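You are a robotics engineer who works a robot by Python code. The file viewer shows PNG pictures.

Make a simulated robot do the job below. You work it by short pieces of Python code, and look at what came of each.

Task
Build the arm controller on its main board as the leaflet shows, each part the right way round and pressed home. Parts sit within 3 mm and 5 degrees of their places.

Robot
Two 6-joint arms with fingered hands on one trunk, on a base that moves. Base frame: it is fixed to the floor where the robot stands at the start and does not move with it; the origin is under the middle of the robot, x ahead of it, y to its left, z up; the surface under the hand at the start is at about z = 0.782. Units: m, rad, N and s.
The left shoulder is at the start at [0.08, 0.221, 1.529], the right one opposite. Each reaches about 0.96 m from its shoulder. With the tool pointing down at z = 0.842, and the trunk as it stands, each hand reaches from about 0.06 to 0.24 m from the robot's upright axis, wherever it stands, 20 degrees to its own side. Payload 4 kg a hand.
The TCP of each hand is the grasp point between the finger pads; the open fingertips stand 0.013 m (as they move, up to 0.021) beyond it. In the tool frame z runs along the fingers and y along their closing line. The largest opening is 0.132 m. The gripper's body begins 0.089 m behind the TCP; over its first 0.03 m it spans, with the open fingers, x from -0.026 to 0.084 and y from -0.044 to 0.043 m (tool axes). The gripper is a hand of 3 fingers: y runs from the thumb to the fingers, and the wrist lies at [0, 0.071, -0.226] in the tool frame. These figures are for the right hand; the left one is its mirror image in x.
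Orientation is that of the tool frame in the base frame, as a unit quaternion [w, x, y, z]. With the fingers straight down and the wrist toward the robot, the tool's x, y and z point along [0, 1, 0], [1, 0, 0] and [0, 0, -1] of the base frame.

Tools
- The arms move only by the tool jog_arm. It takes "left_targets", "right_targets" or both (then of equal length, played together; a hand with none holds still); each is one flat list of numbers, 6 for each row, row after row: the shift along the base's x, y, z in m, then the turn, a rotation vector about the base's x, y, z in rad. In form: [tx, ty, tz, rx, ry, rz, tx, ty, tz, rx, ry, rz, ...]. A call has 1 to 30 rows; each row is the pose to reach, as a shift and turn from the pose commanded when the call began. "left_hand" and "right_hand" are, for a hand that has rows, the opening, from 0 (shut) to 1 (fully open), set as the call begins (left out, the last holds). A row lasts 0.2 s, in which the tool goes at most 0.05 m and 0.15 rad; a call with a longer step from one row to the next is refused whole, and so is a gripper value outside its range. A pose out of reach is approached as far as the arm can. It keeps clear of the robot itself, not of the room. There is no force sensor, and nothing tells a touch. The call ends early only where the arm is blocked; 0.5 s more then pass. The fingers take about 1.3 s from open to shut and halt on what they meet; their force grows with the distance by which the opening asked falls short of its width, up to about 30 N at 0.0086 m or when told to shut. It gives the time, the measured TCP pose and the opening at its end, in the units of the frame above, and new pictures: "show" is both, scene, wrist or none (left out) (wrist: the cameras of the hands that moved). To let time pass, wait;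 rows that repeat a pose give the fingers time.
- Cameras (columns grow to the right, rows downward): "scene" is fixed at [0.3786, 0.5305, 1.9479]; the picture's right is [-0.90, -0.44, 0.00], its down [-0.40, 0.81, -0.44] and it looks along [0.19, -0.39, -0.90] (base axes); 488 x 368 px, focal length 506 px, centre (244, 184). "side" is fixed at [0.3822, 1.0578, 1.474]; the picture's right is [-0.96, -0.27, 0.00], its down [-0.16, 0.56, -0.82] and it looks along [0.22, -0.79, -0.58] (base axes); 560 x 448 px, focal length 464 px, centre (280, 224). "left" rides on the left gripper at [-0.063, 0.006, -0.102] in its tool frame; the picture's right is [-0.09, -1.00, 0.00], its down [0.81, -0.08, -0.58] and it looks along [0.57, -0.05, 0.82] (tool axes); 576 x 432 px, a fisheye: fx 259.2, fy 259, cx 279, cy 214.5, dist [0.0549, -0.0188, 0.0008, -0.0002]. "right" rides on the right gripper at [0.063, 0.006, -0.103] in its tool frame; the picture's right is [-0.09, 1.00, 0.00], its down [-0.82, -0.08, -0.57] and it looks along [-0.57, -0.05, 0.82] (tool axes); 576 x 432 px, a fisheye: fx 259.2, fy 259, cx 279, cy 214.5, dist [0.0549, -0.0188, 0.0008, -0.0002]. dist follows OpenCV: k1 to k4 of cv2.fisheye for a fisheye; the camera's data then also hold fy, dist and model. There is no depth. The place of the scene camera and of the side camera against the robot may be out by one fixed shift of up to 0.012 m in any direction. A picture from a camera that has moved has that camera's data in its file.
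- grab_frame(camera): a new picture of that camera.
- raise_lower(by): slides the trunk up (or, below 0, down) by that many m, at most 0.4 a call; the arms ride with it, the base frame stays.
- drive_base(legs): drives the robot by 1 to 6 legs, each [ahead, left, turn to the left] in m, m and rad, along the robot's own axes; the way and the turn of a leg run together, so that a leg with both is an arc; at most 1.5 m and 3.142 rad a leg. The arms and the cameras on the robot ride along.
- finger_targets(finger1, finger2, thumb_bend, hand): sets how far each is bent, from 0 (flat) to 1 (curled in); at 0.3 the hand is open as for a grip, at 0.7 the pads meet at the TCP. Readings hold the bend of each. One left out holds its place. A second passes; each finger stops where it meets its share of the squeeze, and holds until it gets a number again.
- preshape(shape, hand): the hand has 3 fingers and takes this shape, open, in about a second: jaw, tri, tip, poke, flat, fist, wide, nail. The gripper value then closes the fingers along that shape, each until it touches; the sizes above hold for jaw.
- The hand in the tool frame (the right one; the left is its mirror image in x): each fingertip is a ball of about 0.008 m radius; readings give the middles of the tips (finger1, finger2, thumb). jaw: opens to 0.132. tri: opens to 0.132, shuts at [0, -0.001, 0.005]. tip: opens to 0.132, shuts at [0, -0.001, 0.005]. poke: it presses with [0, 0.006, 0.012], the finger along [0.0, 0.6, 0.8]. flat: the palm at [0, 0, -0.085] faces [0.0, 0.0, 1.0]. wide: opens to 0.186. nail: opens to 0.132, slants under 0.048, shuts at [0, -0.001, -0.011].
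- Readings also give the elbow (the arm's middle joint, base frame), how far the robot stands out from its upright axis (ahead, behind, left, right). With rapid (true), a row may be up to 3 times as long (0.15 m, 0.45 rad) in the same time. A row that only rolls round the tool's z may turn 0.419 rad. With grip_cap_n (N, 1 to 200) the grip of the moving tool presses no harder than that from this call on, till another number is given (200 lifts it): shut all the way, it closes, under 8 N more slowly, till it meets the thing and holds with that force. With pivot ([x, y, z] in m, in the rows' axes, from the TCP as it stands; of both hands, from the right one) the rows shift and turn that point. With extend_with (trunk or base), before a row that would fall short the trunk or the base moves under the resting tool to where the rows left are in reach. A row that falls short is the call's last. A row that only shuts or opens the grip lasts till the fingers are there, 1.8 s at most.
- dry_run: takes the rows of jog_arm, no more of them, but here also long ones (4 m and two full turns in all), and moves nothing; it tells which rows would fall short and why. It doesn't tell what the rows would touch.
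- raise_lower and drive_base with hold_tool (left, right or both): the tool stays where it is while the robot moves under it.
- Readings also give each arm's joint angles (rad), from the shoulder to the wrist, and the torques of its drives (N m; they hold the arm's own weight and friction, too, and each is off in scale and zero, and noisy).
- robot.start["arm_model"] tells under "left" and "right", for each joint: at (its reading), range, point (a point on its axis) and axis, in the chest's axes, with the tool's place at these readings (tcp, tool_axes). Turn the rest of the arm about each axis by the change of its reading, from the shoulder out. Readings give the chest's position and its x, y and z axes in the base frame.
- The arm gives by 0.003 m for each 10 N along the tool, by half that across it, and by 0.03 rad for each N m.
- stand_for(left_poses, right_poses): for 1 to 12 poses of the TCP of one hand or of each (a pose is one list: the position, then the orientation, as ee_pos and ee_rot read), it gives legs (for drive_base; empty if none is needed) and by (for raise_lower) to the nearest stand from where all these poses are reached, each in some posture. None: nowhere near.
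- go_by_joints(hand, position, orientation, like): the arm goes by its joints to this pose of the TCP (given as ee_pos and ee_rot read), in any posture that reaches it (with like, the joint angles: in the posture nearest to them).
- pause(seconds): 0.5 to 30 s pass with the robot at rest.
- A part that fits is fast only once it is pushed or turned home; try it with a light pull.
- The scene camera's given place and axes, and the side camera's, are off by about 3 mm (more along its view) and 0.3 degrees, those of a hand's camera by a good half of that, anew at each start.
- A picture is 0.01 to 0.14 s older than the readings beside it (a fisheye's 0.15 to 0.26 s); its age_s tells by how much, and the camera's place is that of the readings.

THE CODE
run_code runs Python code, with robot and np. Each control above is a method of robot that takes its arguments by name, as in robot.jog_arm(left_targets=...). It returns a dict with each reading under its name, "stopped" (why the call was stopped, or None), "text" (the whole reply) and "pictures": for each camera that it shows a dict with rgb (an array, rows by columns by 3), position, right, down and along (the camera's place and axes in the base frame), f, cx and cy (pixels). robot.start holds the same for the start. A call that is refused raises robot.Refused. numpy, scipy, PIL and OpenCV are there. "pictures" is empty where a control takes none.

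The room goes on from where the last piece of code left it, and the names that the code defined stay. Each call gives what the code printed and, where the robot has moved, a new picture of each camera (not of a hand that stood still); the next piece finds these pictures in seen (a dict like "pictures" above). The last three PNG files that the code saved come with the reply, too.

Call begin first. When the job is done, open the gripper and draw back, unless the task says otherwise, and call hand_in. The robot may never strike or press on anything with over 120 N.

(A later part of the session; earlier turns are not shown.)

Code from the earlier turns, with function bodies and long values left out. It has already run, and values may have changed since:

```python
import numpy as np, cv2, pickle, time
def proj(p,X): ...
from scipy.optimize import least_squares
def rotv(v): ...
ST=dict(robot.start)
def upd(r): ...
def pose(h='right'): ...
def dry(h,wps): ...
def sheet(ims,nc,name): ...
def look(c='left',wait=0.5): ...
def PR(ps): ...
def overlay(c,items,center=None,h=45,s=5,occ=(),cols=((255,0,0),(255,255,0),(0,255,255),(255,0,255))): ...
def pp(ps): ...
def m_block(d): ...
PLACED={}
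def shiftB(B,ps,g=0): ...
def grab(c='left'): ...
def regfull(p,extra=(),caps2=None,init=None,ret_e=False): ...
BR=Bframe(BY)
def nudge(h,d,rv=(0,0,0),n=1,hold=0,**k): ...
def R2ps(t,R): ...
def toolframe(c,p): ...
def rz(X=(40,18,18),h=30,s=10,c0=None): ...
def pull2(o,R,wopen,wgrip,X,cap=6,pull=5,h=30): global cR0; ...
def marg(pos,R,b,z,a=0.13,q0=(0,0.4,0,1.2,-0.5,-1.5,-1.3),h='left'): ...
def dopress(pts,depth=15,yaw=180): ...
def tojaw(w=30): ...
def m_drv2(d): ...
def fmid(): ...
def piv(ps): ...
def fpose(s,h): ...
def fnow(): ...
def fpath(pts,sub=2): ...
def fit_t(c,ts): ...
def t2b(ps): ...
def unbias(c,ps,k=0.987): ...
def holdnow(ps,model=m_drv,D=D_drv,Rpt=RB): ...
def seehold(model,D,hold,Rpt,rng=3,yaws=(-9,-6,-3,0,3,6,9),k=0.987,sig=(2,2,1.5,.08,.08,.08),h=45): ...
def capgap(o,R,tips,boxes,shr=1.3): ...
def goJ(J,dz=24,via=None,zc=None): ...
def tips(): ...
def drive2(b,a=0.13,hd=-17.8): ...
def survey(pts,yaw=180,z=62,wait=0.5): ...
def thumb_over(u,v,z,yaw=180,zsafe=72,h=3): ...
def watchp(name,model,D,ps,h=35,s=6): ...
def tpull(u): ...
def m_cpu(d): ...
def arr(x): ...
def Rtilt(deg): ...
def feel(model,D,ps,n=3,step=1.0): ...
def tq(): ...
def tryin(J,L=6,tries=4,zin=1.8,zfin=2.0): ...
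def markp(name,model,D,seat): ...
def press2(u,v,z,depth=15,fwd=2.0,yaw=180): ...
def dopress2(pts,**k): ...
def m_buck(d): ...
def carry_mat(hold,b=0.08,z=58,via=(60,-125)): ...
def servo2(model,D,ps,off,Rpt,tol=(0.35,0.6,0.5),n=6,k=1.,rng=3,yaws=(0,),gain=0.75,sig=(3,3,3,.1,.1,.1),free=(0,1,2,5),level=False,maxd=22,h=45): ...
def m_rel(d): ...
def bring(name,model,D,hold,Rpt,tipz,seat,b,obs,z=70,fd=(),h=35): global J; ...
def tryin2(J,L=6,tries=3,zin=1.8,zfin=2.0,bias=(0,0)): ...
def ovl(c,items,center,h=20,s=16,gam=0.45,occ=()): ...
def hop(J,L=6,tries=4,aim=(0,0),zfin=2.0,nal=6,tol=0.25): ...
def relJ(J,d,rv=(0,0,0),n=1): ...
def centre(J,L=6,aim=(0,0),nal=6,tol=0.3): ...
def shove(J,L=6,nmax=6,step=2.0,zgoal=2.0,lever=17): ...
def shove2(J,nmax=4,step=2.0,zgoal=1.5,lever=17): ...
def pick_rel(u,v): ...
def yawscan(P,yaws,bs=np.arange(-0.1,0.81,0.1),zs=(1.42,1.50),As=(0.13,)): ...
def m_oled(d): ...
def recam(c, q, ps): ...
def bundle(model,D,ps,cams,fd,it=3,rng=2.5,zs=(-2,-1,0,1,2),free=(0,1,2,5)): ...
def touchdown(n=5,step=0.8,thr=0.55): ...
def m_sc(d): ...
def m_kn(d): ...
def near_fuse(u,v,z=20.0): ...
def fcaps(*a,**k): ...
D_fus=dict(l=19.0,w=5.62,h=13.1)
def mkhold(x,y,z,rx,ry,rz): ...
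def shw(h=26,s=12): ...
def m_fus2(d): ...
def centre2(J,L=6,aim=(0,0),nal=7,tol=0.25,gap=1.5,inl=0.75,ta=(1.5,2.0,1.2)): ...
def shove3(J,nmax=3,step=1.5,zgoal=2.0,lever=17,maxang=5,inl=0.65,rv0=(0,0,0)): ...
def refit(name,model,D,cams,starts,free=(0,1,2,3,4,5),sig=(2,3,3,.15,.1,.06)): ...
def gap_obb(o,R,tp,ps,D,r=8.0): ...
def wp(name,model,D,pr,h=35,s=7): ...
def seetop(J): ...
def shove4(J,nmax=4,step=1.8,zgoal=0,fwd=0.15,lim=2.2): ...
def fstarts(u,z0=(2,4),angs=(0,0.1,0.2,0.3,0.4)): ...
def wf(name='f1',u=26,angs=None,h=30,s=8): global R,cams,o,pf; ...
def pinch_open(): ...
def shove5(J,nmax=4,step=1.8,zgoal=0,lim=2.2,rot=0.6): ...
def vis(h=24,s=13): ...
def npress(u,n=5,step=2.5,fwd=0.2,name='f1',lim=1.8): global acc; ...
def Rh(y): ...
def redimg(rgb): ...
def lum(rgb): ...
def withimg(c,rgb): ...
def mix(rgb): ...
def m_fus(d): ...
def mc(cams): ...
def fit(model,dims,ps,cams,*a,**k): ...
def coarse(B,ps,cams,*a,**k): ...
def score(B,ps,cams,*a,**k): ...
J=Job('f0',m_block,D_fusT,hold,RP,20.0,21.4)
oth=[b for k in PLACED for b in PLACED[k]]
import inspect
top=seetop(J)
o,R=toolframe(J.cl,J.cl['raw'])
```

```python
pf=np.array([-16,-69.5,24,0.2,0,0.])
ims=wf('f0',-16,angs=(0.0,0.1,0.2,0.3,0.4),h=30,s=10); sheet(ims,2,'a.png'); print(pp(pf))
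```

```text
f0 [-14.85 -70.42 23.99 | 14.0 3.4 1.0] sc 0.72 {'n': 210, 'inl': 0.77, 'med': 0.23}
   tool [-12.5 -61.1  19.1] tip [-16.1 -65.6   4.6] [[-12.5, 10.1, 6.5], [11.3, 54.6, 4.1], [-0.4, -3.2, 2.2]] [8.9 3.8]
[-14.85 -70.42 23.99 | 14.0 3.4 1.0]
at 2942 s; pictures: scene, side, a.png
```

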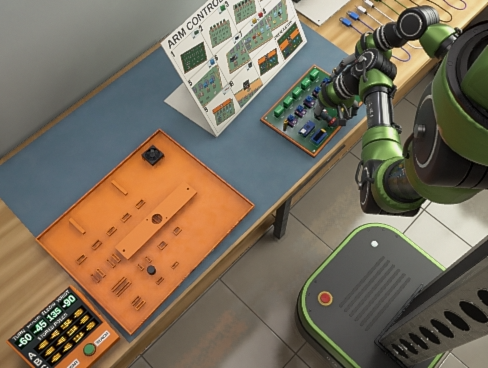

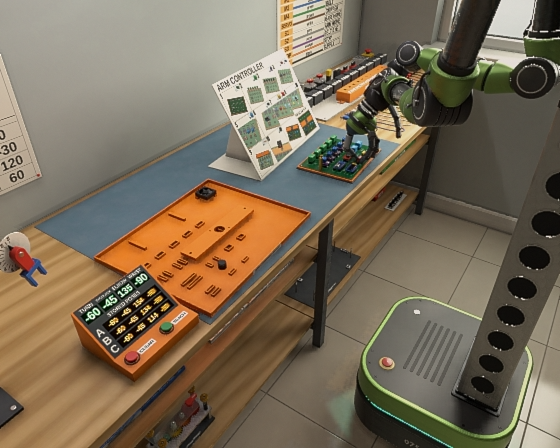

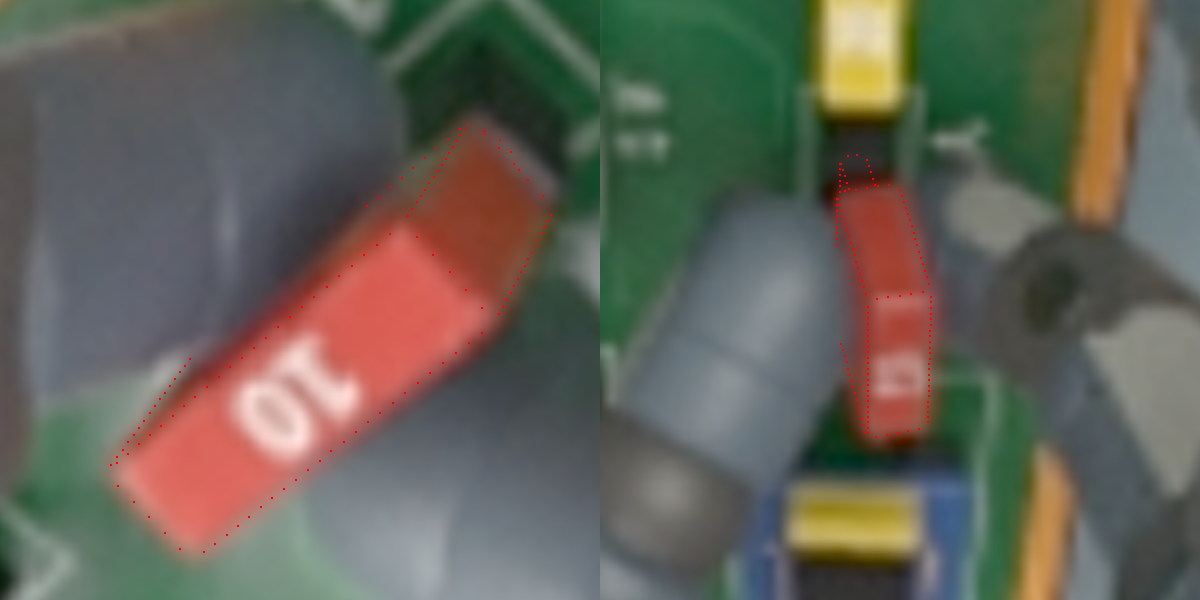

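```python
for i in range(2):
    nudge('left',BR@np.array([0,0.7,1.7])/1000,n=4); ims=wf('f0',-16,h=30,s=10)
sheet(ims,2,'a.png')
```

```text
f0 [-16.34 -68.30 24.86 | 5.8 0.5 0.9] sc 0.75 {'n': 213, 'inl': 0.82, 'med': 0.21}
   tool [-12.3 -61.6  17. ] tip [-16.5 -66.3   5. ] [[-11.0, 7.8, 4.7], [11.3, 54.6, 4.1], [0.3, -4.3, 3.5]] [12.9  7.3]
f0 [-14.66 -64.00 19.02 | -10.3 -1.2 -4.1] sc 0.43 {'n': 115, 'inl': 0.56, 'med': 0.23}
   tool [-11.6 -60.7  18.9] tip [-14.5 -67.6  -0.7] [[-11.0, 7.8, 4.7], [11.3, 54.6, 4.1], [0.2, -1.9, 0.1]] [12.3  7. ]
at 2945 s; pictures: scene, side, a.png
```

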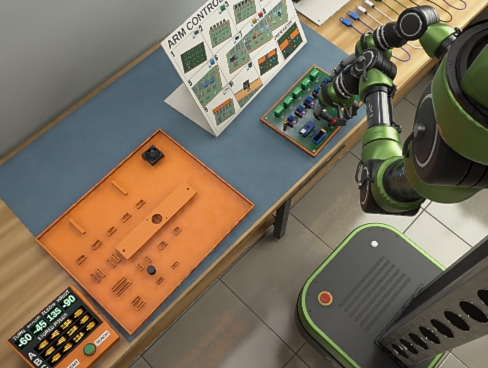

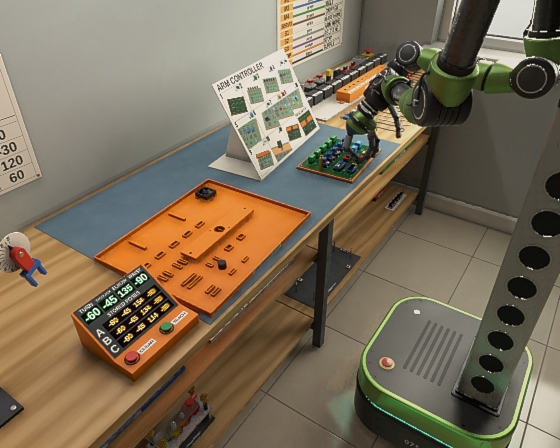

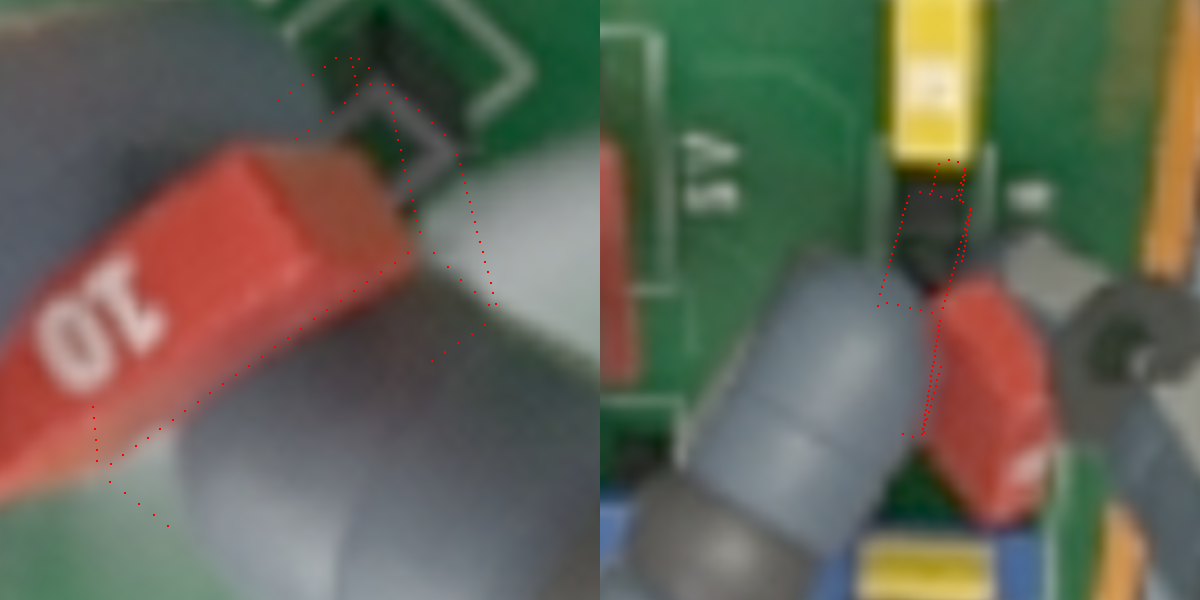

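```python
upd(robot.pause(seconds=0.5))
cl=regfull(look()); cr=regfull(grab('right'),caps2=cl['caps']); cams=[cl,cr]
print((np.array(ST['left_fingertips'])*1000).round(1))
o,R=toolframe(cl,cl['raw']); print(o.round(1)); 
for t in np.array(ST['left_fingertips'])*1000: print((o+R@t).round(1))
sheet([ovl(dict(c,caps=[]),[],np.array([-16,-68,22.]),h=50,s=7,gam=0.6) for c in cams],2,'a.png')
```

```text
[[-11.    7.8   4.7]
 [ 11.3  54.6   4.1]
 [  0.2  -1.9   0.1]]
[-11.6 -60.7  18.8]
[-14.5 -73.7  13.5]
[ 32.8 -94.6  16.9]
[-12.7 -59.2  18.7]
at 2946 s; pictures: scene, side, a.png
```

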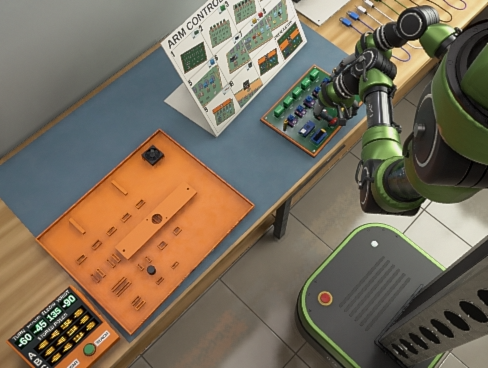

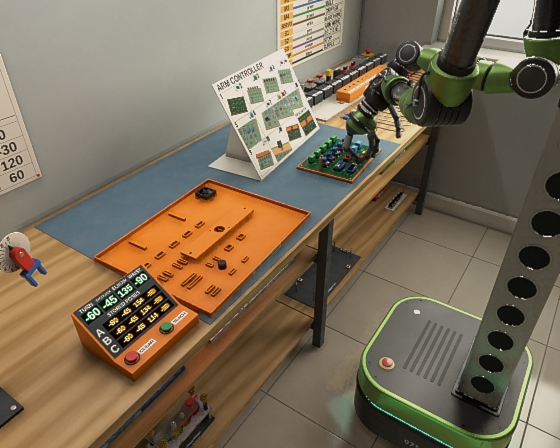

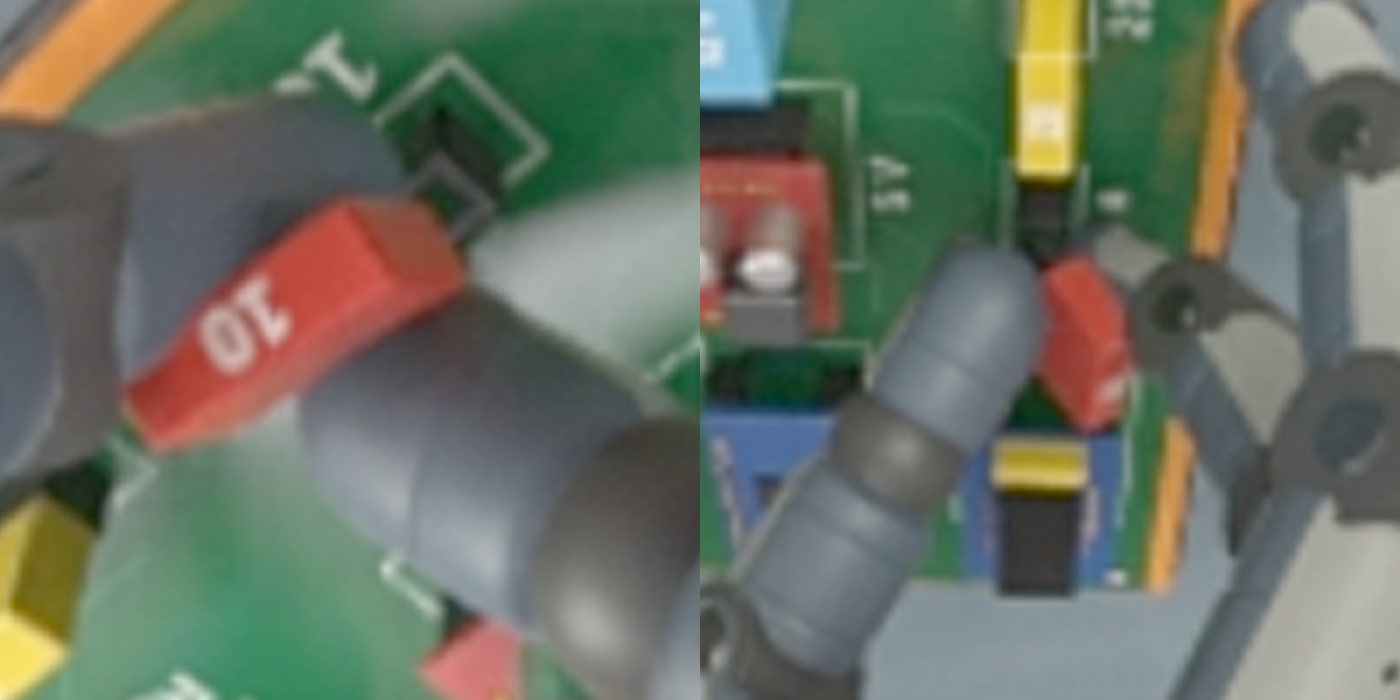

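```python
import types
out=[]
for k,v in list(globals().items()):
    if isinstance(v,types.FunctionType):
        try: out.append(k+str(inspect.signature(v))[:70])
        except: pass
print('; '.join(out)[:7000])
print(cl.keys())
```

```text
save(p, name, box=None, s=2); q2R(q); R2q(R); camR(p); rays_cam(p, uv); rays(p, uv); proj_cam(p, c); proj(p, X); onz(p, uv, z); tri(obs); warp(p, O, U, V, nu, nv); least_squares(fun, x0, jac='2-point', bounds=(-inf, inf), method='trf', ftol=1e-08,; rotv(v); Rz(a); _ax(a, t); fk(h, q, full=False); ik(h, pos, R, cp, cR, q0, iters=60); upd(r); pose(h='right'); chest(); down(yaw_deg); rows_to(p0, R0, wps, step=0.03, astep=0.11); flat(p0, R0, rows); check(h, wps, dz=0, verbose=False); dry(h, wps); move(h, wps, step=0.03, astep=0.11, hand=None, show='none', rel='meas', ho; grab(c='left'); stat(h='right'); leafpose(u, v, d, tilt=20); jplan(h, pos, R, q0=None, n=12); leaf(pic, name, u0=-0.01, u1=0.42, v0=-0.01, v1=0.315, res=0.0003); feats(a, b); panel(i, j, res=0.00015); campose(h, cam, R); tips(); sheet(ims, nc, name); gridimg(im, x0, y0, res, step=10, name=None, col=(255, 255, 0)); reframe(p, O, Rf, sc=1000.0); perturb(c, x); white(rgb); samp(c, img, X); gridX(u0, u1, v0, v1, z, res); peak(m); track(c, F, srch, thr=0.7); pnp(c, X, uv, prior=(3.0, 8.0), fs=0.4, c0=None); register(c, F, srchs=(5, 1.5, 1.0), prior=(3.0, 8.0)); Bframe(yaw); addF(u, v, hu, hv, z=0); mkT(F, cs); f(model, dims, ps, cams, *a, **k); BA(C, F); boardpose(c, p); regB(p, **k); look(c='left', wait=0.5); go(h, pos, R, q0=None, n=12, force=False, zmin=0.86, **k); base_leg(a, b, hd=-17.8); sift_ortho(c, z=8); ortho(c, u, v, z, h=20, res=0.1, step=5, hv=None); map_coordinates(input, coordinates, output=None, order=3, mode='constant', cval=0.0, ; box(x, y, z0, z1, sx, sy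, use='all'); cyl(x, y, z0, z1, r, use='all'); PR(ps); msamples(B, sp=0.8, camp=None); mpts(B, bi, un); hidden(B, X, camp, eps=0.03); caphid(caps, X, camp); fimg(c); measure(c, uv, nrm, srch, thr=5); vis_samples(B, ps, c, occ=(), sp=0.8); fit(model, dims, ps, cams, *a, **k); overlay(c, items, center=None, h=45, s=5, occ=(), cols=((255, 0, 0), (255, 25; pp(ps); rd(d); m_term(d); m_block(d); openmask(c); m_drv(d); Bpos(u, v, z); simil(c, R2, t, s); okview(c, X); medview(cs, X); ridge(kind, pos, a, b); m_sock(d); m_sock2u(d); m_sock2v(d); occl(extra=()); shiftB(B, ps, g=0); toolframe(c, p); fcaps(*a, **k); inimg(c, uv); ridges(c, occ, srch); regfull(p, extra=(), caps2=None, init=None, ret_e=False); showcaps(c); Tpos(u, v, z); chest_at(a, b, z, hd=-17.4); margin(h, pos, R, a, b, z, q0=None); base_ab(); drive(b, a=0.13, hd=-17.8); trunk(z); mv(h, wps, gap=0.012, **k); nudge(h, d, rv=(0, 0, 0), n=1, hold=0, **k); grip(o, cap=None, h='left'); W(mm); trayc(p); intool(c, ps); R2ps(t, R); coarse(B, ps, cams, *a, **k); align_to(c, ps, off, Rpt, h='left', step=0.008, yaw_only=True); seepart(model, D, ps, rng=4, yaws=(0,), **k); rec(tag); servo_part(model, D, ps, off, Rpt, tol=(0.8, 1.0, 1.0), n=8, gain=0.7, verbose=T; seeheld(c, model, D, hold, **k); hp(hold, Rpt); obspose(u, v, z, tilt=25, yaw=0); handpts(h, p=None, R=None); leafgap(h, p=None, R=None, d=array([0., 0., 0.])); both(model, D, hold, wait=0.5, right=True); heldfit(cams, model, D, hold, rng=5, **k); watch(n, dt=1.0); score(B, ps, cams, *a, **k); zoom(c, X, h=25, s=12, gam=0.5); faceview(c, ps, x, y0, y1, z0, z1, res=0.05, gam=0.55); spiral(s, dz, r=1.0, turns=2, n=20, off=(0, 0), dzend=None, ax=(1, 1)); verify(name, model, D, seat, yaw=0, right=True, fd=(), cams=None, zs=(0,)); ft(r); thumb_at(c); tool_to(tgt, ex=(), n=3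, tol=1.0, R=None, step=8); m_post(d); park(amax=0.66, z=0.905); observer(u, v, z=None); pick(model, D, ps, off, Rpt, width, hover=30, cap=200, tol=(0.6, 0.8, 0.7); approach(J, b, dz=26, obs=None); align(J, L=6); push(J, L=6, zmin=-9, lim=2.0); release(J, width); mark(name, model, D, seat, yaw=0, n=None); do_term(name, u, v, bp, bb); thumbshape(); press(u, v, z, depth=16, yaw=180, zsafe=72); push2(J, L=6, lim=1.8, zs=None); postgap(c); toolview(c, o, R, ax, val, a0, a1, z0, z1, res=0.07); beststand(poses, As=(0.1, 0.14), bs=array([-0.25, -0.2 , -0.15, -0.1 , -0.05, -; Rpt_for(handyaw_rel); closelift(model, D, hold, Rpt, cap, lift=0.026); carry_to_station(hold, Rpt, pyaw=85, b=0.47); mfit(model, dims, ps, cams, fd, free=(0, 1, 2, 5), srchs=(2.5, 1.5, 1, 1),; views_around(u, v, z, lst); regrip(psS, b); regrip_here(off, Rpt, opening, drop); closelift2(model, D, hold, Rpt, opening, lift=0.026, cap=200); partview(c, ps, ax, val, a0, a1, z0, z1, res=0.06, gam=0.55); panel2(i, j, x0, y0, x1, y1, s=4); drawb(im, B, org, x0, y0, s, col); mark_d(n); finish_d(J); pulltest(name, model, D, seat, off, Rpt, wopen, wgrip, cap=200, n=2); zpx(c, X, h, s, q); wedgefit(rx0, rxs=array([-12,  -8,  -4,   0,   4,   8,  12])); rz(X=(40, 18, 18), h=30, s=10, c0=None); pull2(o, R, wopen, wgrip, X, cap=6, pull=5, h=30); marg(pos, R, b, z, a=0.13, q0=(0, 0.4, 0, 1.2, -0.5, -1.5, -1.3), h='left'; dopress(pts, depth=15, yaw=180); tojaw(w=30); m_drv2(d); fmid(); piv(ps); fpose(s, h); fnow(); fpath(pts, sub=2); fit_t(c, ts); t2b(ps); unbias(c, ps, k=0.987); holdnow(ps, model=<function m_drv at 0x7f940b1c1c60>, D={'w': 22.1, 'l': 28, ; seehold(model, D, hold, Rpt, rng=3, yaws=(-9, -6, -3, 0, 3, 6, 9), k=0.987, s; servo2(model, D, ps, off, Rpt, tol=(0.35, 0.6, 0.5), n=6, k=1.0, rng=3, yaws; capgap(o, R, tips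, boxes, shr=1.3); goJ(J, dz=24, via=None, zc=None); drive2(b, a=0.13, hd=-17.8); survey(pts, yaw=180, z=62, wait=0.5); thumb_over(u, v, z, yaw=180, zsafe=72, h=3); watchp(name, model, D, ps, h=35, s=6); tpull(u); m_cpu(d); arr(x); Rtilt(deg); feel(model, D, ps, n=3, step=1.0); tq(); tryin(J, L=6, tries=4, zin=1.8, zfin=2.0); markp(name, model, D, seat); press2(u, v, z, depth=15, fwd=2.0, yaw=180); dopress2(pts, **k); m_buck(d); carry_mat(hold, b=0.08, z=58, via=(60, -125)); m_rel(d); pick_rel(u, v); bring(name, model, D, hold, Rpt, tipz, seat, b, obs, z=70, fd=(), h=35); tryin2(J, L=6, tries=3, zin=1.8, zfin=2.0, bias=(0, 0)); ovl(c, items, center, h=20, s=16, gam=0.45, occ=()); Rh(y); hop(J, L=6, tries=4, aim=(0, 0), zfin=2.0, nal=6, tol=0.25); relJ(J, d, rv=(0, 0, 0), n=1); centre(J, L=6, aim=(0, 0), nal=6, tol=0.3); shove(J, L=6, nmax=6, step=2.0, zgoal=2.0, lever=17); shove2(J, nmax=4, step=2.0, zgoal=1.5, lever=17); yawscan(P, yaws, bs=array([-0.1,  0. ,  0.1,  0.2,  0.3,  0.4,  0.5,  0.6,  0; m_oled(d); recam(c, q, ps); bundle(model, D, ps, cams, fd, it=3, rng=2.5, zs=(-2, -1, 0, 1, 2), free=(0,; touchdown(n=5, step=0.8, thr=0.55); m_sc(d); m_kn(d); m_fus(d); near_fuse(u, v, z=20.0); _fc(tips, o, R); _seehold(model, D, hold, Rpt, rng=3, yaws=(-9, -6, -3, 0, 3, 6, 9), k=0.987, s; mkhold(x, y, z, rx, ry, rz); shw(h=26, s=12); m_fus2(d); centre2(J, L=6, aim=(0, 0), nal=7, tol=0.25, gap=1.5, inl=0.75, ta=(1.5, 2.0,; shove3(J, nmax=3, step=1.5, zgoal=2.0, lever=17, maxang=5, inl=0.65, rv0=(0,; refit(name, model, D, cams, starts, free=(0, 1, 2, 3, 4, 5), sig=(2, 3, 3, ; gap_obb(o, R, tp, ps, D, r=8.0); wp(name, model, D, pr, h=35, s=7); seetop(J); shove4(J, nmax=4, step=1.8, zgoal=0, fwd=0.15, lim=2.2); fstarts(u, z0=(2, 4), angs=(0, 0.1, 0.2, 0.3, 0.4)); wf(name='f1',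 u=26, angs=None, h=30, s=8); pinch_ope
dict_keys(['position', 'right', 'down', 'along', 'f', 'cx', 'cy', 'fy', 'dist', 'model', 'age_s', 'rgb', 'tcp', 'tips', 'q', 'hand', 'caps', 'wh', 'obs', 'nfeat', 'rms', 'fi', 'info', 'raw'])
at 2946 s; pictures: none, as the robot has not moved
```

```python
X0=np.array([-16,-68,22.])
def unp(c,xy,h=50,s=7,X=X0):
    q=np.round(np.array(proj(c,X[None]))).reshape(2); return q-h+(np.array(xy,float)+0.5)/s-0.5
l,w,hh=9.5,2.8,13.1
obs=[(cl,(345,205),(-l,-w,0)),(cl,(392,278),(-l,w,0)),(cl,(150,450),(l,w,0)),(cl,(122,402),(l,-w,0)),(cl,(428,203),(-l,-w,-hh)),(cl,(470,275),(-l,w,-hh)),
     (cr,(420,415),(-l,-w,0)),(cr,(390,430),(-l,w,0)),(cr,(338,360),(-l,w,-hh)),(cr,(388,258),(l,-w,-hh))]
def res(p): return np.concatenate([np.array(proj(c,(p[:3]+PR(p)@np.array(m))[None])).reshape(2)-unp(c,xy) for c,xy,m in obs])
r=least_squares(res,np.array([-16,-72,32,0.5,0,0.]),loss='soft_l1'); print(pp(r.x),res(r.x).round(1))
c2=[dict(c,caps=[(a,b,(6.3 if rr<8 else rr)) for a,b,rr in c['caps']]) for c in cams]
pf=refit('f0',m_block,D_fus,c2,[r.x],sig=(2,2,2,.1,.1,.1))
print('tip',(pf[:3]+PR(pf)@np.array([0,0,-19.6])).round(1))
for t in np.array(ST['left_fingertips'])*1000: print('ball in part',(PR(pf).T@(o+R@t-pf[:3])).round(1))
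sheet([ovl(dict(c,caps=[]),[(m_fus(D_fus),pf)],X0,h=40,s=8,gam=0.6) for c in cams],2,'a.png')
```

```text
[-14.92 -75.57 27.22 | 34.5 -1.4 -3.2] [-0.3 -0.6  0.5  0.6  0.7  1.4 -2.1 -2.8 -0.4 -0.1  0.3  0.   0.6 -0.1 -0.2  0.3 -0.6 -0.  -0.6 -0.3]
f0 [-15.06 -75.81 27.59 | 34.4 -0.5 -5.4] sc 0.56 {'n': 150, 'inl': 0.62, 'med': 0.23}
tip [-13.9 -64.8  11.4]
ball in part [  0.2  -6.1 -12.8]
ball in part [ 49.3 -18.   -1.2]
ball in part [  0.7   8.9 -16.8]
at 2946 s; pictures: a.png
```

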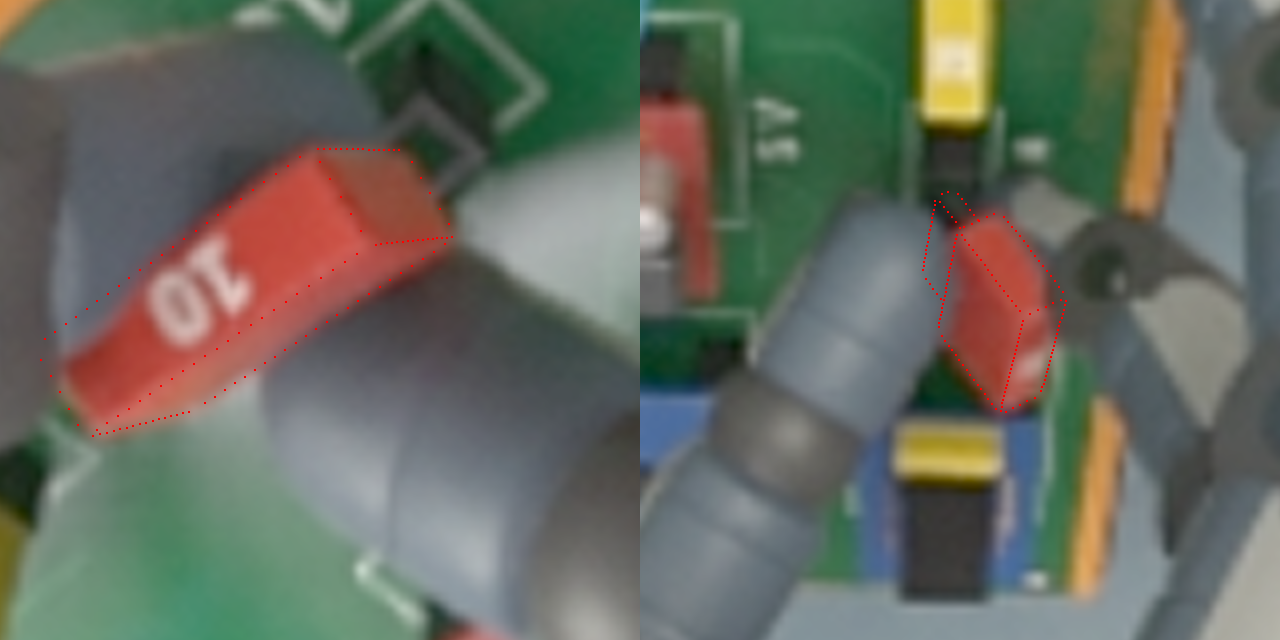

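```python
print([k for k in ST if 'bend' in k or 'finger' in k]); print({k:ST[k] for k in ST if 'bend' in k})
def tipof(p): return p[:3]+PR(p)@np.array([0,0,-19.6])
HF=[None]
def sethold():
    HF[0]=(R.T@(pf[:3]-o),R.T@PR(pf))
sethold()
def wf2(das=(0,-0.08,0.08),dzs=(0,),h=32,s=10,usehold=True,dyaw=(0,)):
    global pf,cams,o,R,cl,cr
    pl=look(); ex=shiftB(m_block(D_fus),pf,4); cl=regfull(pl,ex); cr=regfull(grab('right'),ex,caps2=cl['caps']); cams=[cl,cr]
    o,R=toolframe(cl,cl['raw'])
    p0=R2ps(o+R@HF[0][0],R@HF[0][1]) if usehold else pf.copy()
    c2=[dict(c,caps=[(a,b,(6.3 if r<8 else r)) for a,b,r in c['caps']]) for c in cams]
    st=[]
    for da in das:
      for dz in dzs:
       for dy in dyaw:
        piv_=p0[:3]+PR(p0)@np.array([0,0,-14.+dz]); p=p0.copy(); p[3]+=da; p[5]+=dy; p[:3]=piv_+PR(p)@np.array([0,0,14.]); st.append(p)
    pf=refit('f0',m_block,D_fus,c2,st,sig=(2,2,2,.1,.1,.1)); sethold()
    T=np.array(ST['left_fingertips'])*1000
    print('   tip',(tipof(pf)-[-16,-66.05,8]).round(2),'tool',o.round(1),'f1',(o+R@T[0]).round(1),'th',(o+R@T[2]).round(1),'| in part',(PR(pf).T@(o+R@T[0]-pf[:3])).round(1),(PR(pf).T@(o+R@T[2]-pf[:3])).round(1),tips(),tq().round(1))
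    return [ovl(dict(c,caps=[]),[(m_fus(D_fus),pf)],pf[:3]+PR(pf)@np.array([0,0,-10.]),h=h,s=s,gam=0.6) for c in cams]
def movetip(dt,rv=(0,0,0),n=4):
    rv=np.array(rv,float); arm=tipof(pf)-o; d=np.array(dt,float)-(rotv(rv)@arm-arm); nudge('left',BR@d/1000,BR@rv,n)
p,R0=pose('left'); 
try: print(dry('left',[(p+[0,0,0.003],rotv(BR@np.array([-0.25,0,0]))@R0)]))
except Exception as e: print(e)
movetip([0,0,3]); ims=wf2(); sheet(ims,2,'a.png')
```

```text
['left_bend', 'left_fingertips', 'right_bend', 'right_fingertips']
{'left_bend': [0.7, 0.42, 0.78], 'right_bend': [0.3, 0.3, 0.3]}
every row is in reach
left fingertips at the last pose, as now bent (base frame): [[0.489, -0.243, 0.811], [0.46, -0.285, 0.819], [0.504, -0.249, 0.813]]
f0 [-16.40 -77.47 31.86 | 33.8 -1.2 -6.4] sc 0.58 {'n': 164, 'inl': 0.6, 'med': 0.26}
   tip [ 1.19 -0.63  7.57] tool [-12.6 -61.1  20.9] f1 [-15.7 -75.6  15.3] th [-13.9 -60.1  21.7] | in part [  0.2  -7.6 -14.9] [  0.2   8.9 -18.2] [[8.8, 5.0], [54.6, 4.1], [-1.6, -0.8]] [12.6  7.4]
at 2948 s; pictures: scene, side, a.png
```

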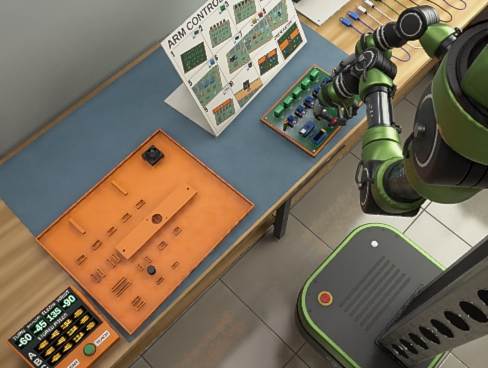

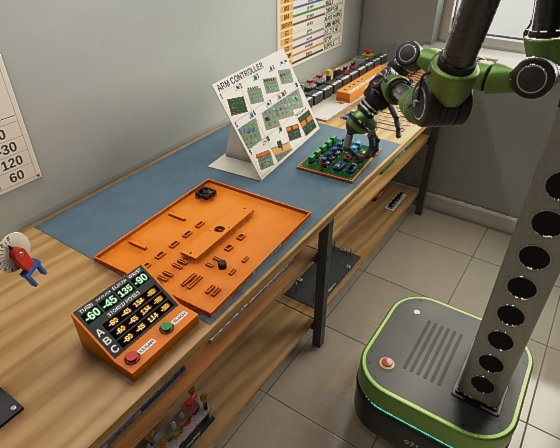

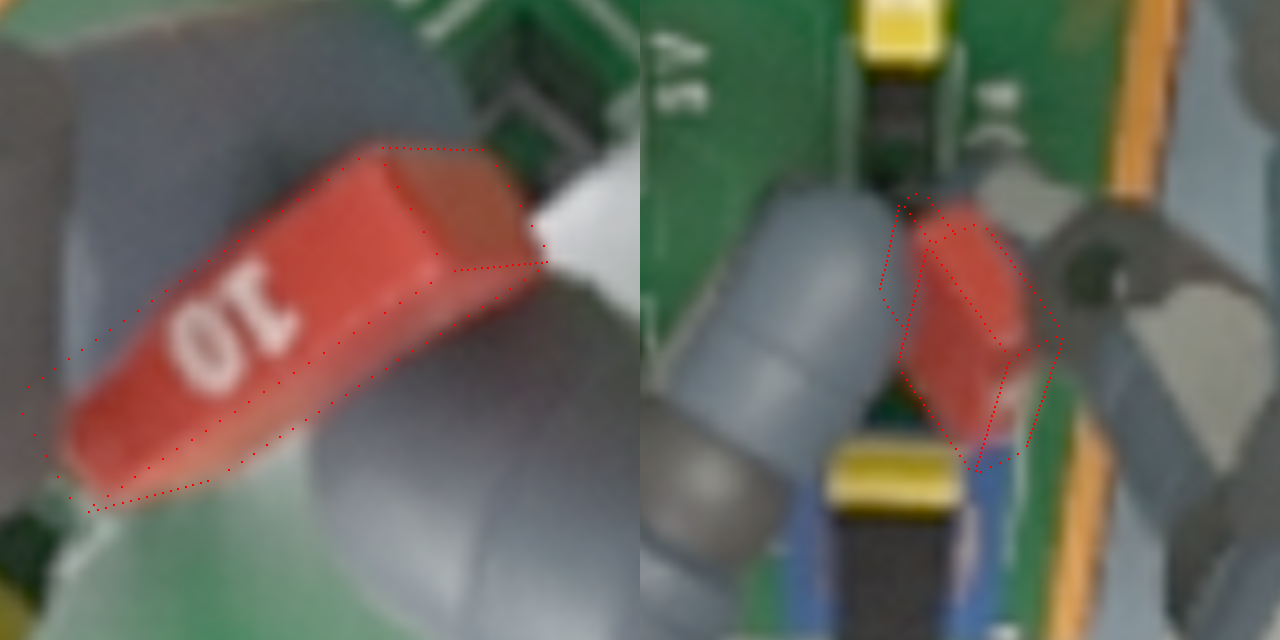

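```python
X0=np.array([-16,-71,24.])
sheet([ovl(dict(c,caps=[]),[],X0,h=h_,s=s_,gam=0.6) for c,h_,s_ in((cl,36,12),(cr,24,18))],2,'a.png')
sheet([ovl(dict(c,caps=[]),[],X0,h=h_,s=s_,gam=0.6) for c,h_,s_ in((cl,140,3),(cr,140,3))],2,'b.png')
print(cl['position'].round(1),cr['position'].round(1))
```

```text
[ -62.7 -109.3  118.6] [170.6 -67.1 160.2]
at 2948 s; pictures: a.png, b.png
```

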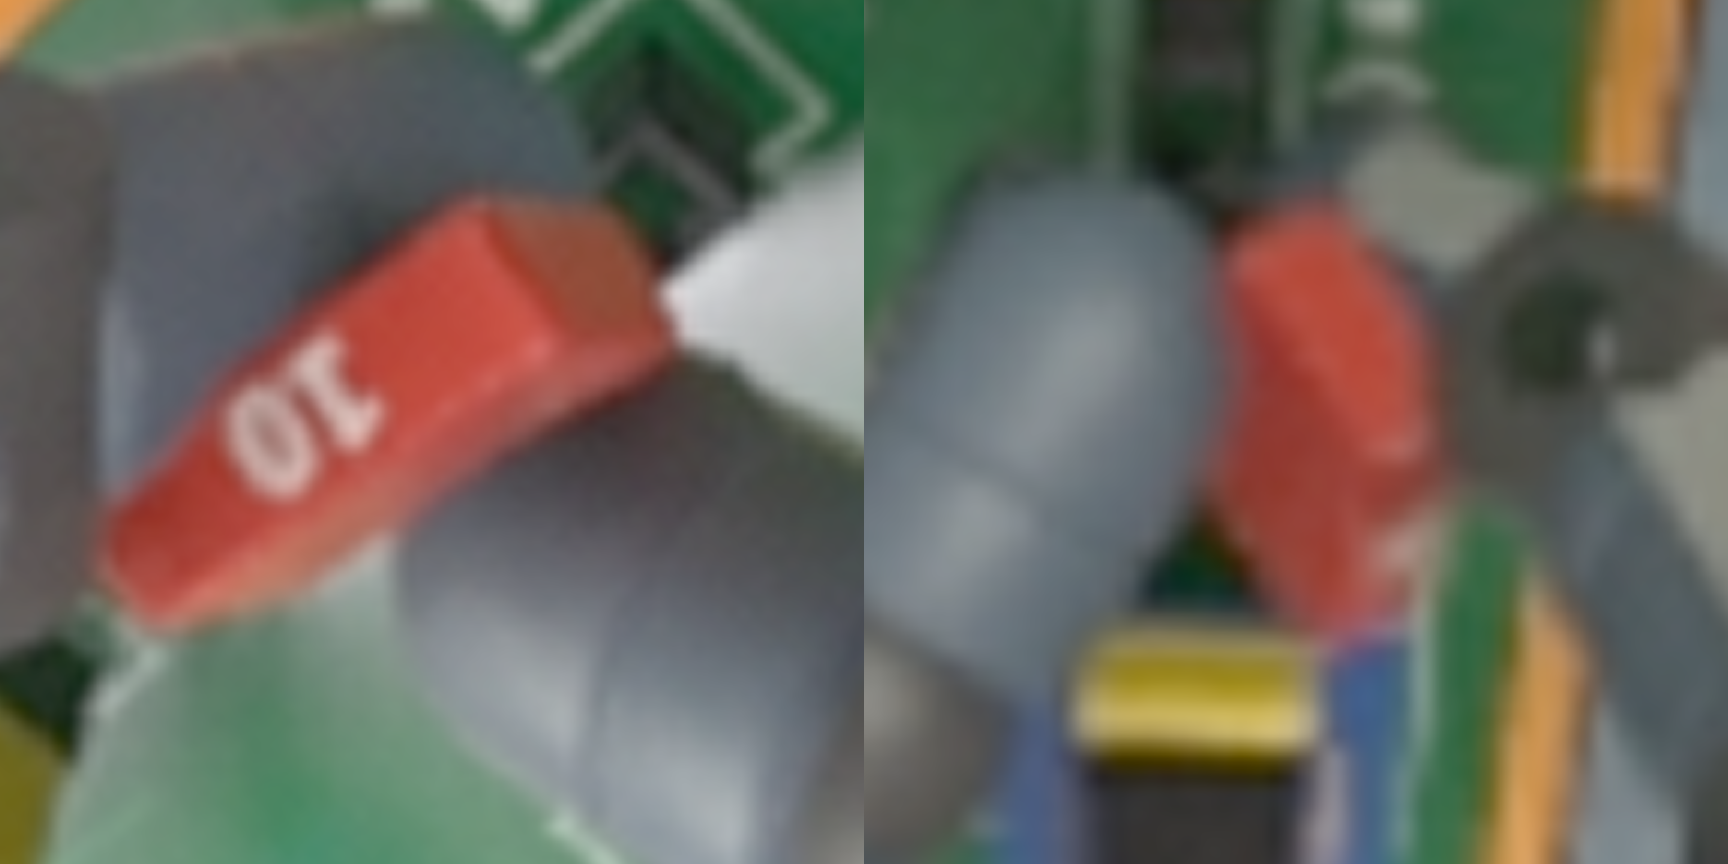

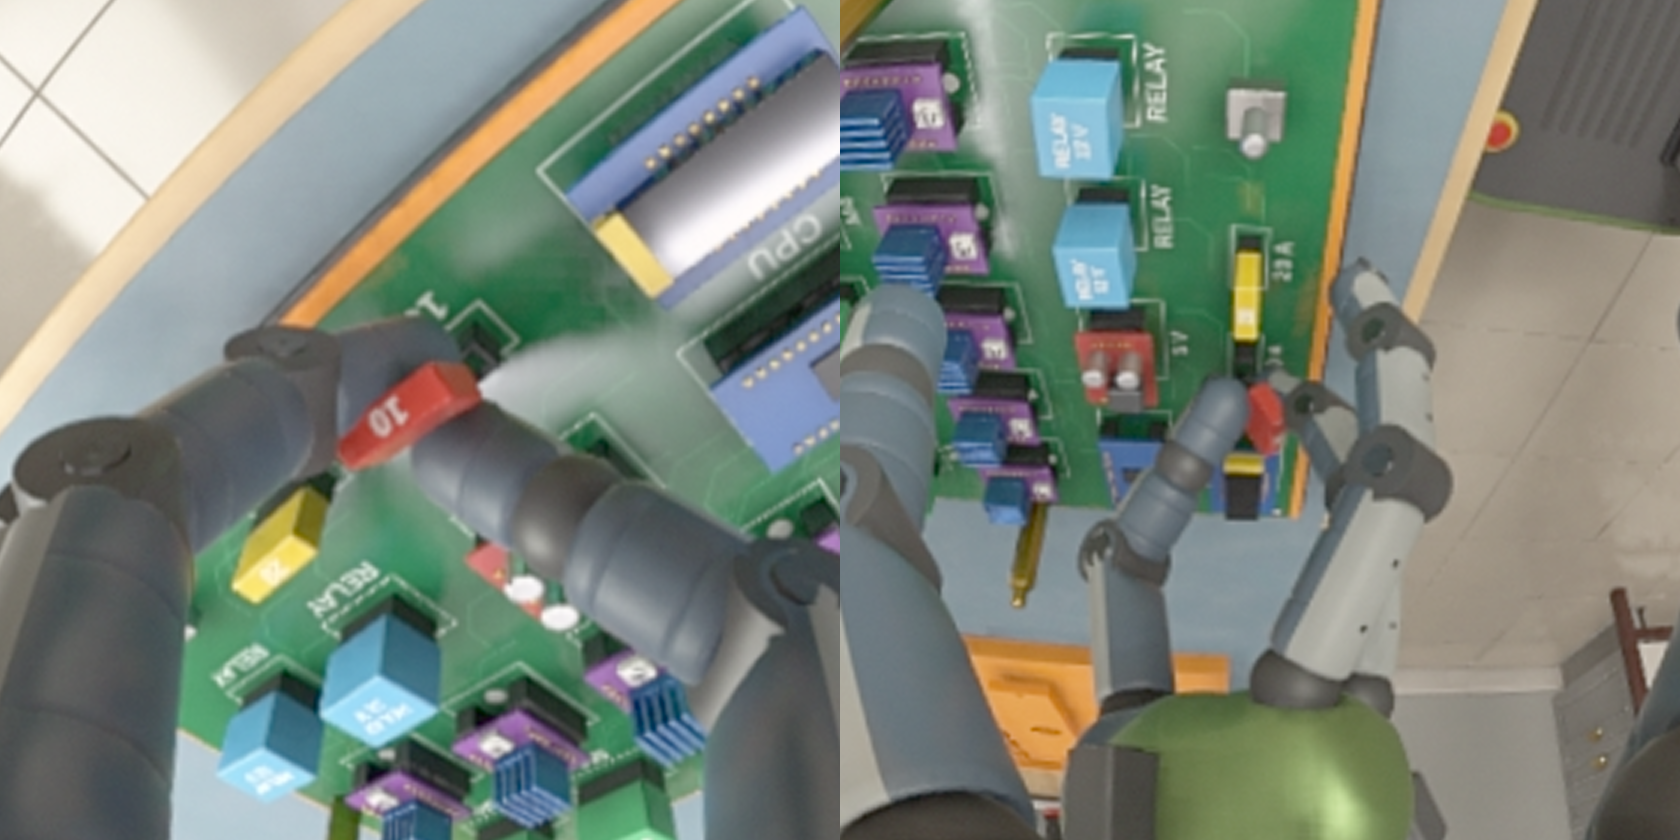

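```python
l,w,hh=9.5,2.8,13.1
def manfit(obs,p0):
    def res(p): return np.concatenate([np.array(proj(c,(p[:3]+PR(p)@np.array(m))[None])).reshape(2)-px for c,px,m in obs])
    r=least_squares(res,p0,loss='soft_l1',f_scale=0.5); print(pp(r.x),res(r.x).round(1)); return r.x
UL=lambda xy: unp(cl,xy,36,12,X0); UR=lambda xy: unp(cr,xy,24,18,X0)
obs=[(cl,UL((472,200)),(-l,-w,0)),(cl,UL((558,340)),(-l,w,0)),(cl,UL((150,633)),(l,w,0)),(cl,UL((605,207)),(-l,-w,-hh)),(cl,UL((678,345)),(-l,w,-hh)),
 (cr,UR((465,648)),(-l,w,0)),(cr,UR((515,462)),(l,w,0)),(cr,UR((358,245)),(l,w,-hh)),(cr,UR((455,195)),(l,-w,-hh)),(cr,UR((340,490)),(-l,w,-hh))]
pf=manfit(obs,pf.copy()); sethold()
T=np.array(ST['left_fingertips'])*1000
print('tip',(tipof(pf)-[-16,-66.05,8]).round(2),(PR(pf).T@(o+R@T[0]-pf[:3])).round(1),(PR(pf).T@(o+R@T[2]-pf[:3])).round(1))
sheet([ovl(dict(c,caps=[]),[(m_fus(D_fus),pf)],X0,h=h_,s=s_,gam=0.6) for c,h_,s_ in((cl,36,12),(cr,24,18))],2,'a.png')
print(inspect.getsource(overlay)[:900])
```

```text
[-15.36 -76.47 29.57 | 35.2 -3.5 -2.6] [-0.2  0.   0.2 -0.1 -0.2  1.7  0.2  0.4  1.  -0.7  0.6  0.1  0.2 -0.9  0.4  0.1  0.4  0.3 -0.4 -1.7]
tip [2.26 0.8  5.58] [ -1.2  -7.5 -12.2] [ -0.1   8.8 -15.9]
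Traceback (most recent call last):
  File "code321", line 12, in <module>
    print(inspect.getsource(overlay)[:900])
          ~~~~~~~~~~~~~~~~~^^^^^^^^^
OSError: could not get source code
at 2948 s; pictures: a.png
```

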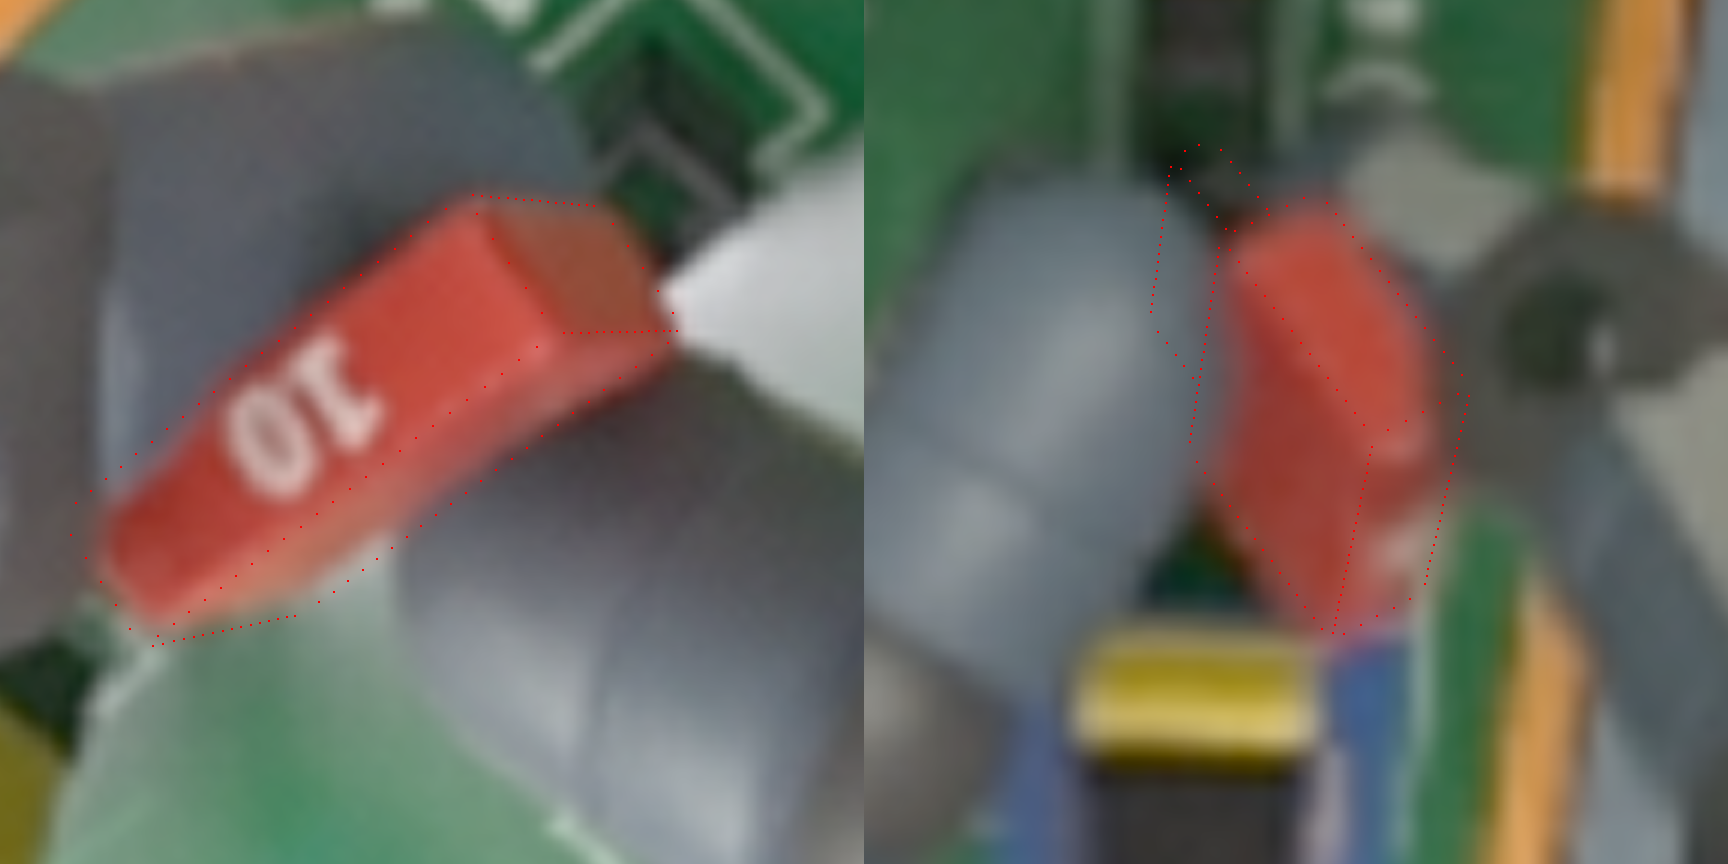

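```python
def wf2(das=(0,-0.06,0.06),dzs=(0,),h=30,s=14,usehold=True,dyaw=(0,),rm=7.2):
    global pf,cams,o,R,cl,cr
    pl=look(); ex=shiftB(m_block(D_fus),pf,4); cl=regfull(pl,ex); cr=regfull(grab('right'),ex,caps2=cl['caps']); cams=[cl,cr]
    o,R=toolframe(cl,cl['raw'])
    p0=R2ps(o+R@HF[0][0],R@HF[0][1]) if usehold else pf.copy()
    c2=[dict(c,caps=[(a,b,(rm if r<8 else r)) for a,b,r in c['caps']]) for c in cams]
    st=[]
    for da in das:
      for dz in dzs:
       for dy in dyaw:
        piv_=p0[:3]+PR(p0)@np.array([0,0,-14.+dz]); p=p0.copy(); p[3]+=da; p[5]+=dy; p[:3]=piv_+PR(p)@np.array([0,0,14.]); st.append(p)
    print('pred',pp(p0),(tipof(p0)-[-16,-66.05,8]).round(2))
    pf=refit('f0',m_block,D_fus,c2,st,sig=(2,2,2,.1,.1,.1)); sethold()
    T=np.array(ST['left_fingertips'])*1000
    print('   tip',(tipof(pf)-[-16,-66.05,8]).round(2),'tool',o.round(1),'f1',(o+R@T[0]).round(1),'th',(o+R@T[2]).round(1),'| in part',(PR(pf).T@(o+R@T[0]-pf[:3])).round(1),(PR(pf).T@(o+R@T[2]-pf[:3])).round(1),tips(),tq().round(1))
    X=pf[:3]+PR(pf)@np.array([0,0,-9.])
    return [ovl(dict(c,caps=[]),[(m_fus(D_fus),pf)],X,h=h_,s=s_,gam=0.6) for c,h_,s_ in((cl,36,10),(cr,24,15))]
movetip([-1.5,-1.0,-0.5],rv=np.radians([-14,2.5,2.5]),n=6); ims=wf2(); sheet(ims,2,'a.png')
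```

```text
pred [-14.97 -73.21 32.05 | 21.3 -1.3 -0.4] [ 1.52 -0.03  5.8 ]
f0 [-15.57 -73.54 33.87 | 19.3 0.0 -3.1] sc 0.60 {'n': 144, 'inl': 0.64, 'med': 0.28}
   tip [ 0.76 -1.03  7.37] tool [-13.3 -60.3  19.9] f1 [-15.8 -75.7  18. ] th [-14.6 -59.2  20.4] | in part [ -0.1  -7.3 -14.3] [  0.2   9.1 -17.4] [[8.8, 5.0], [54.6, 4.1], [-1.6, -0.8]] [15.2  7. ]
at 2950 s; pictures: scene, left, side, a.png
```

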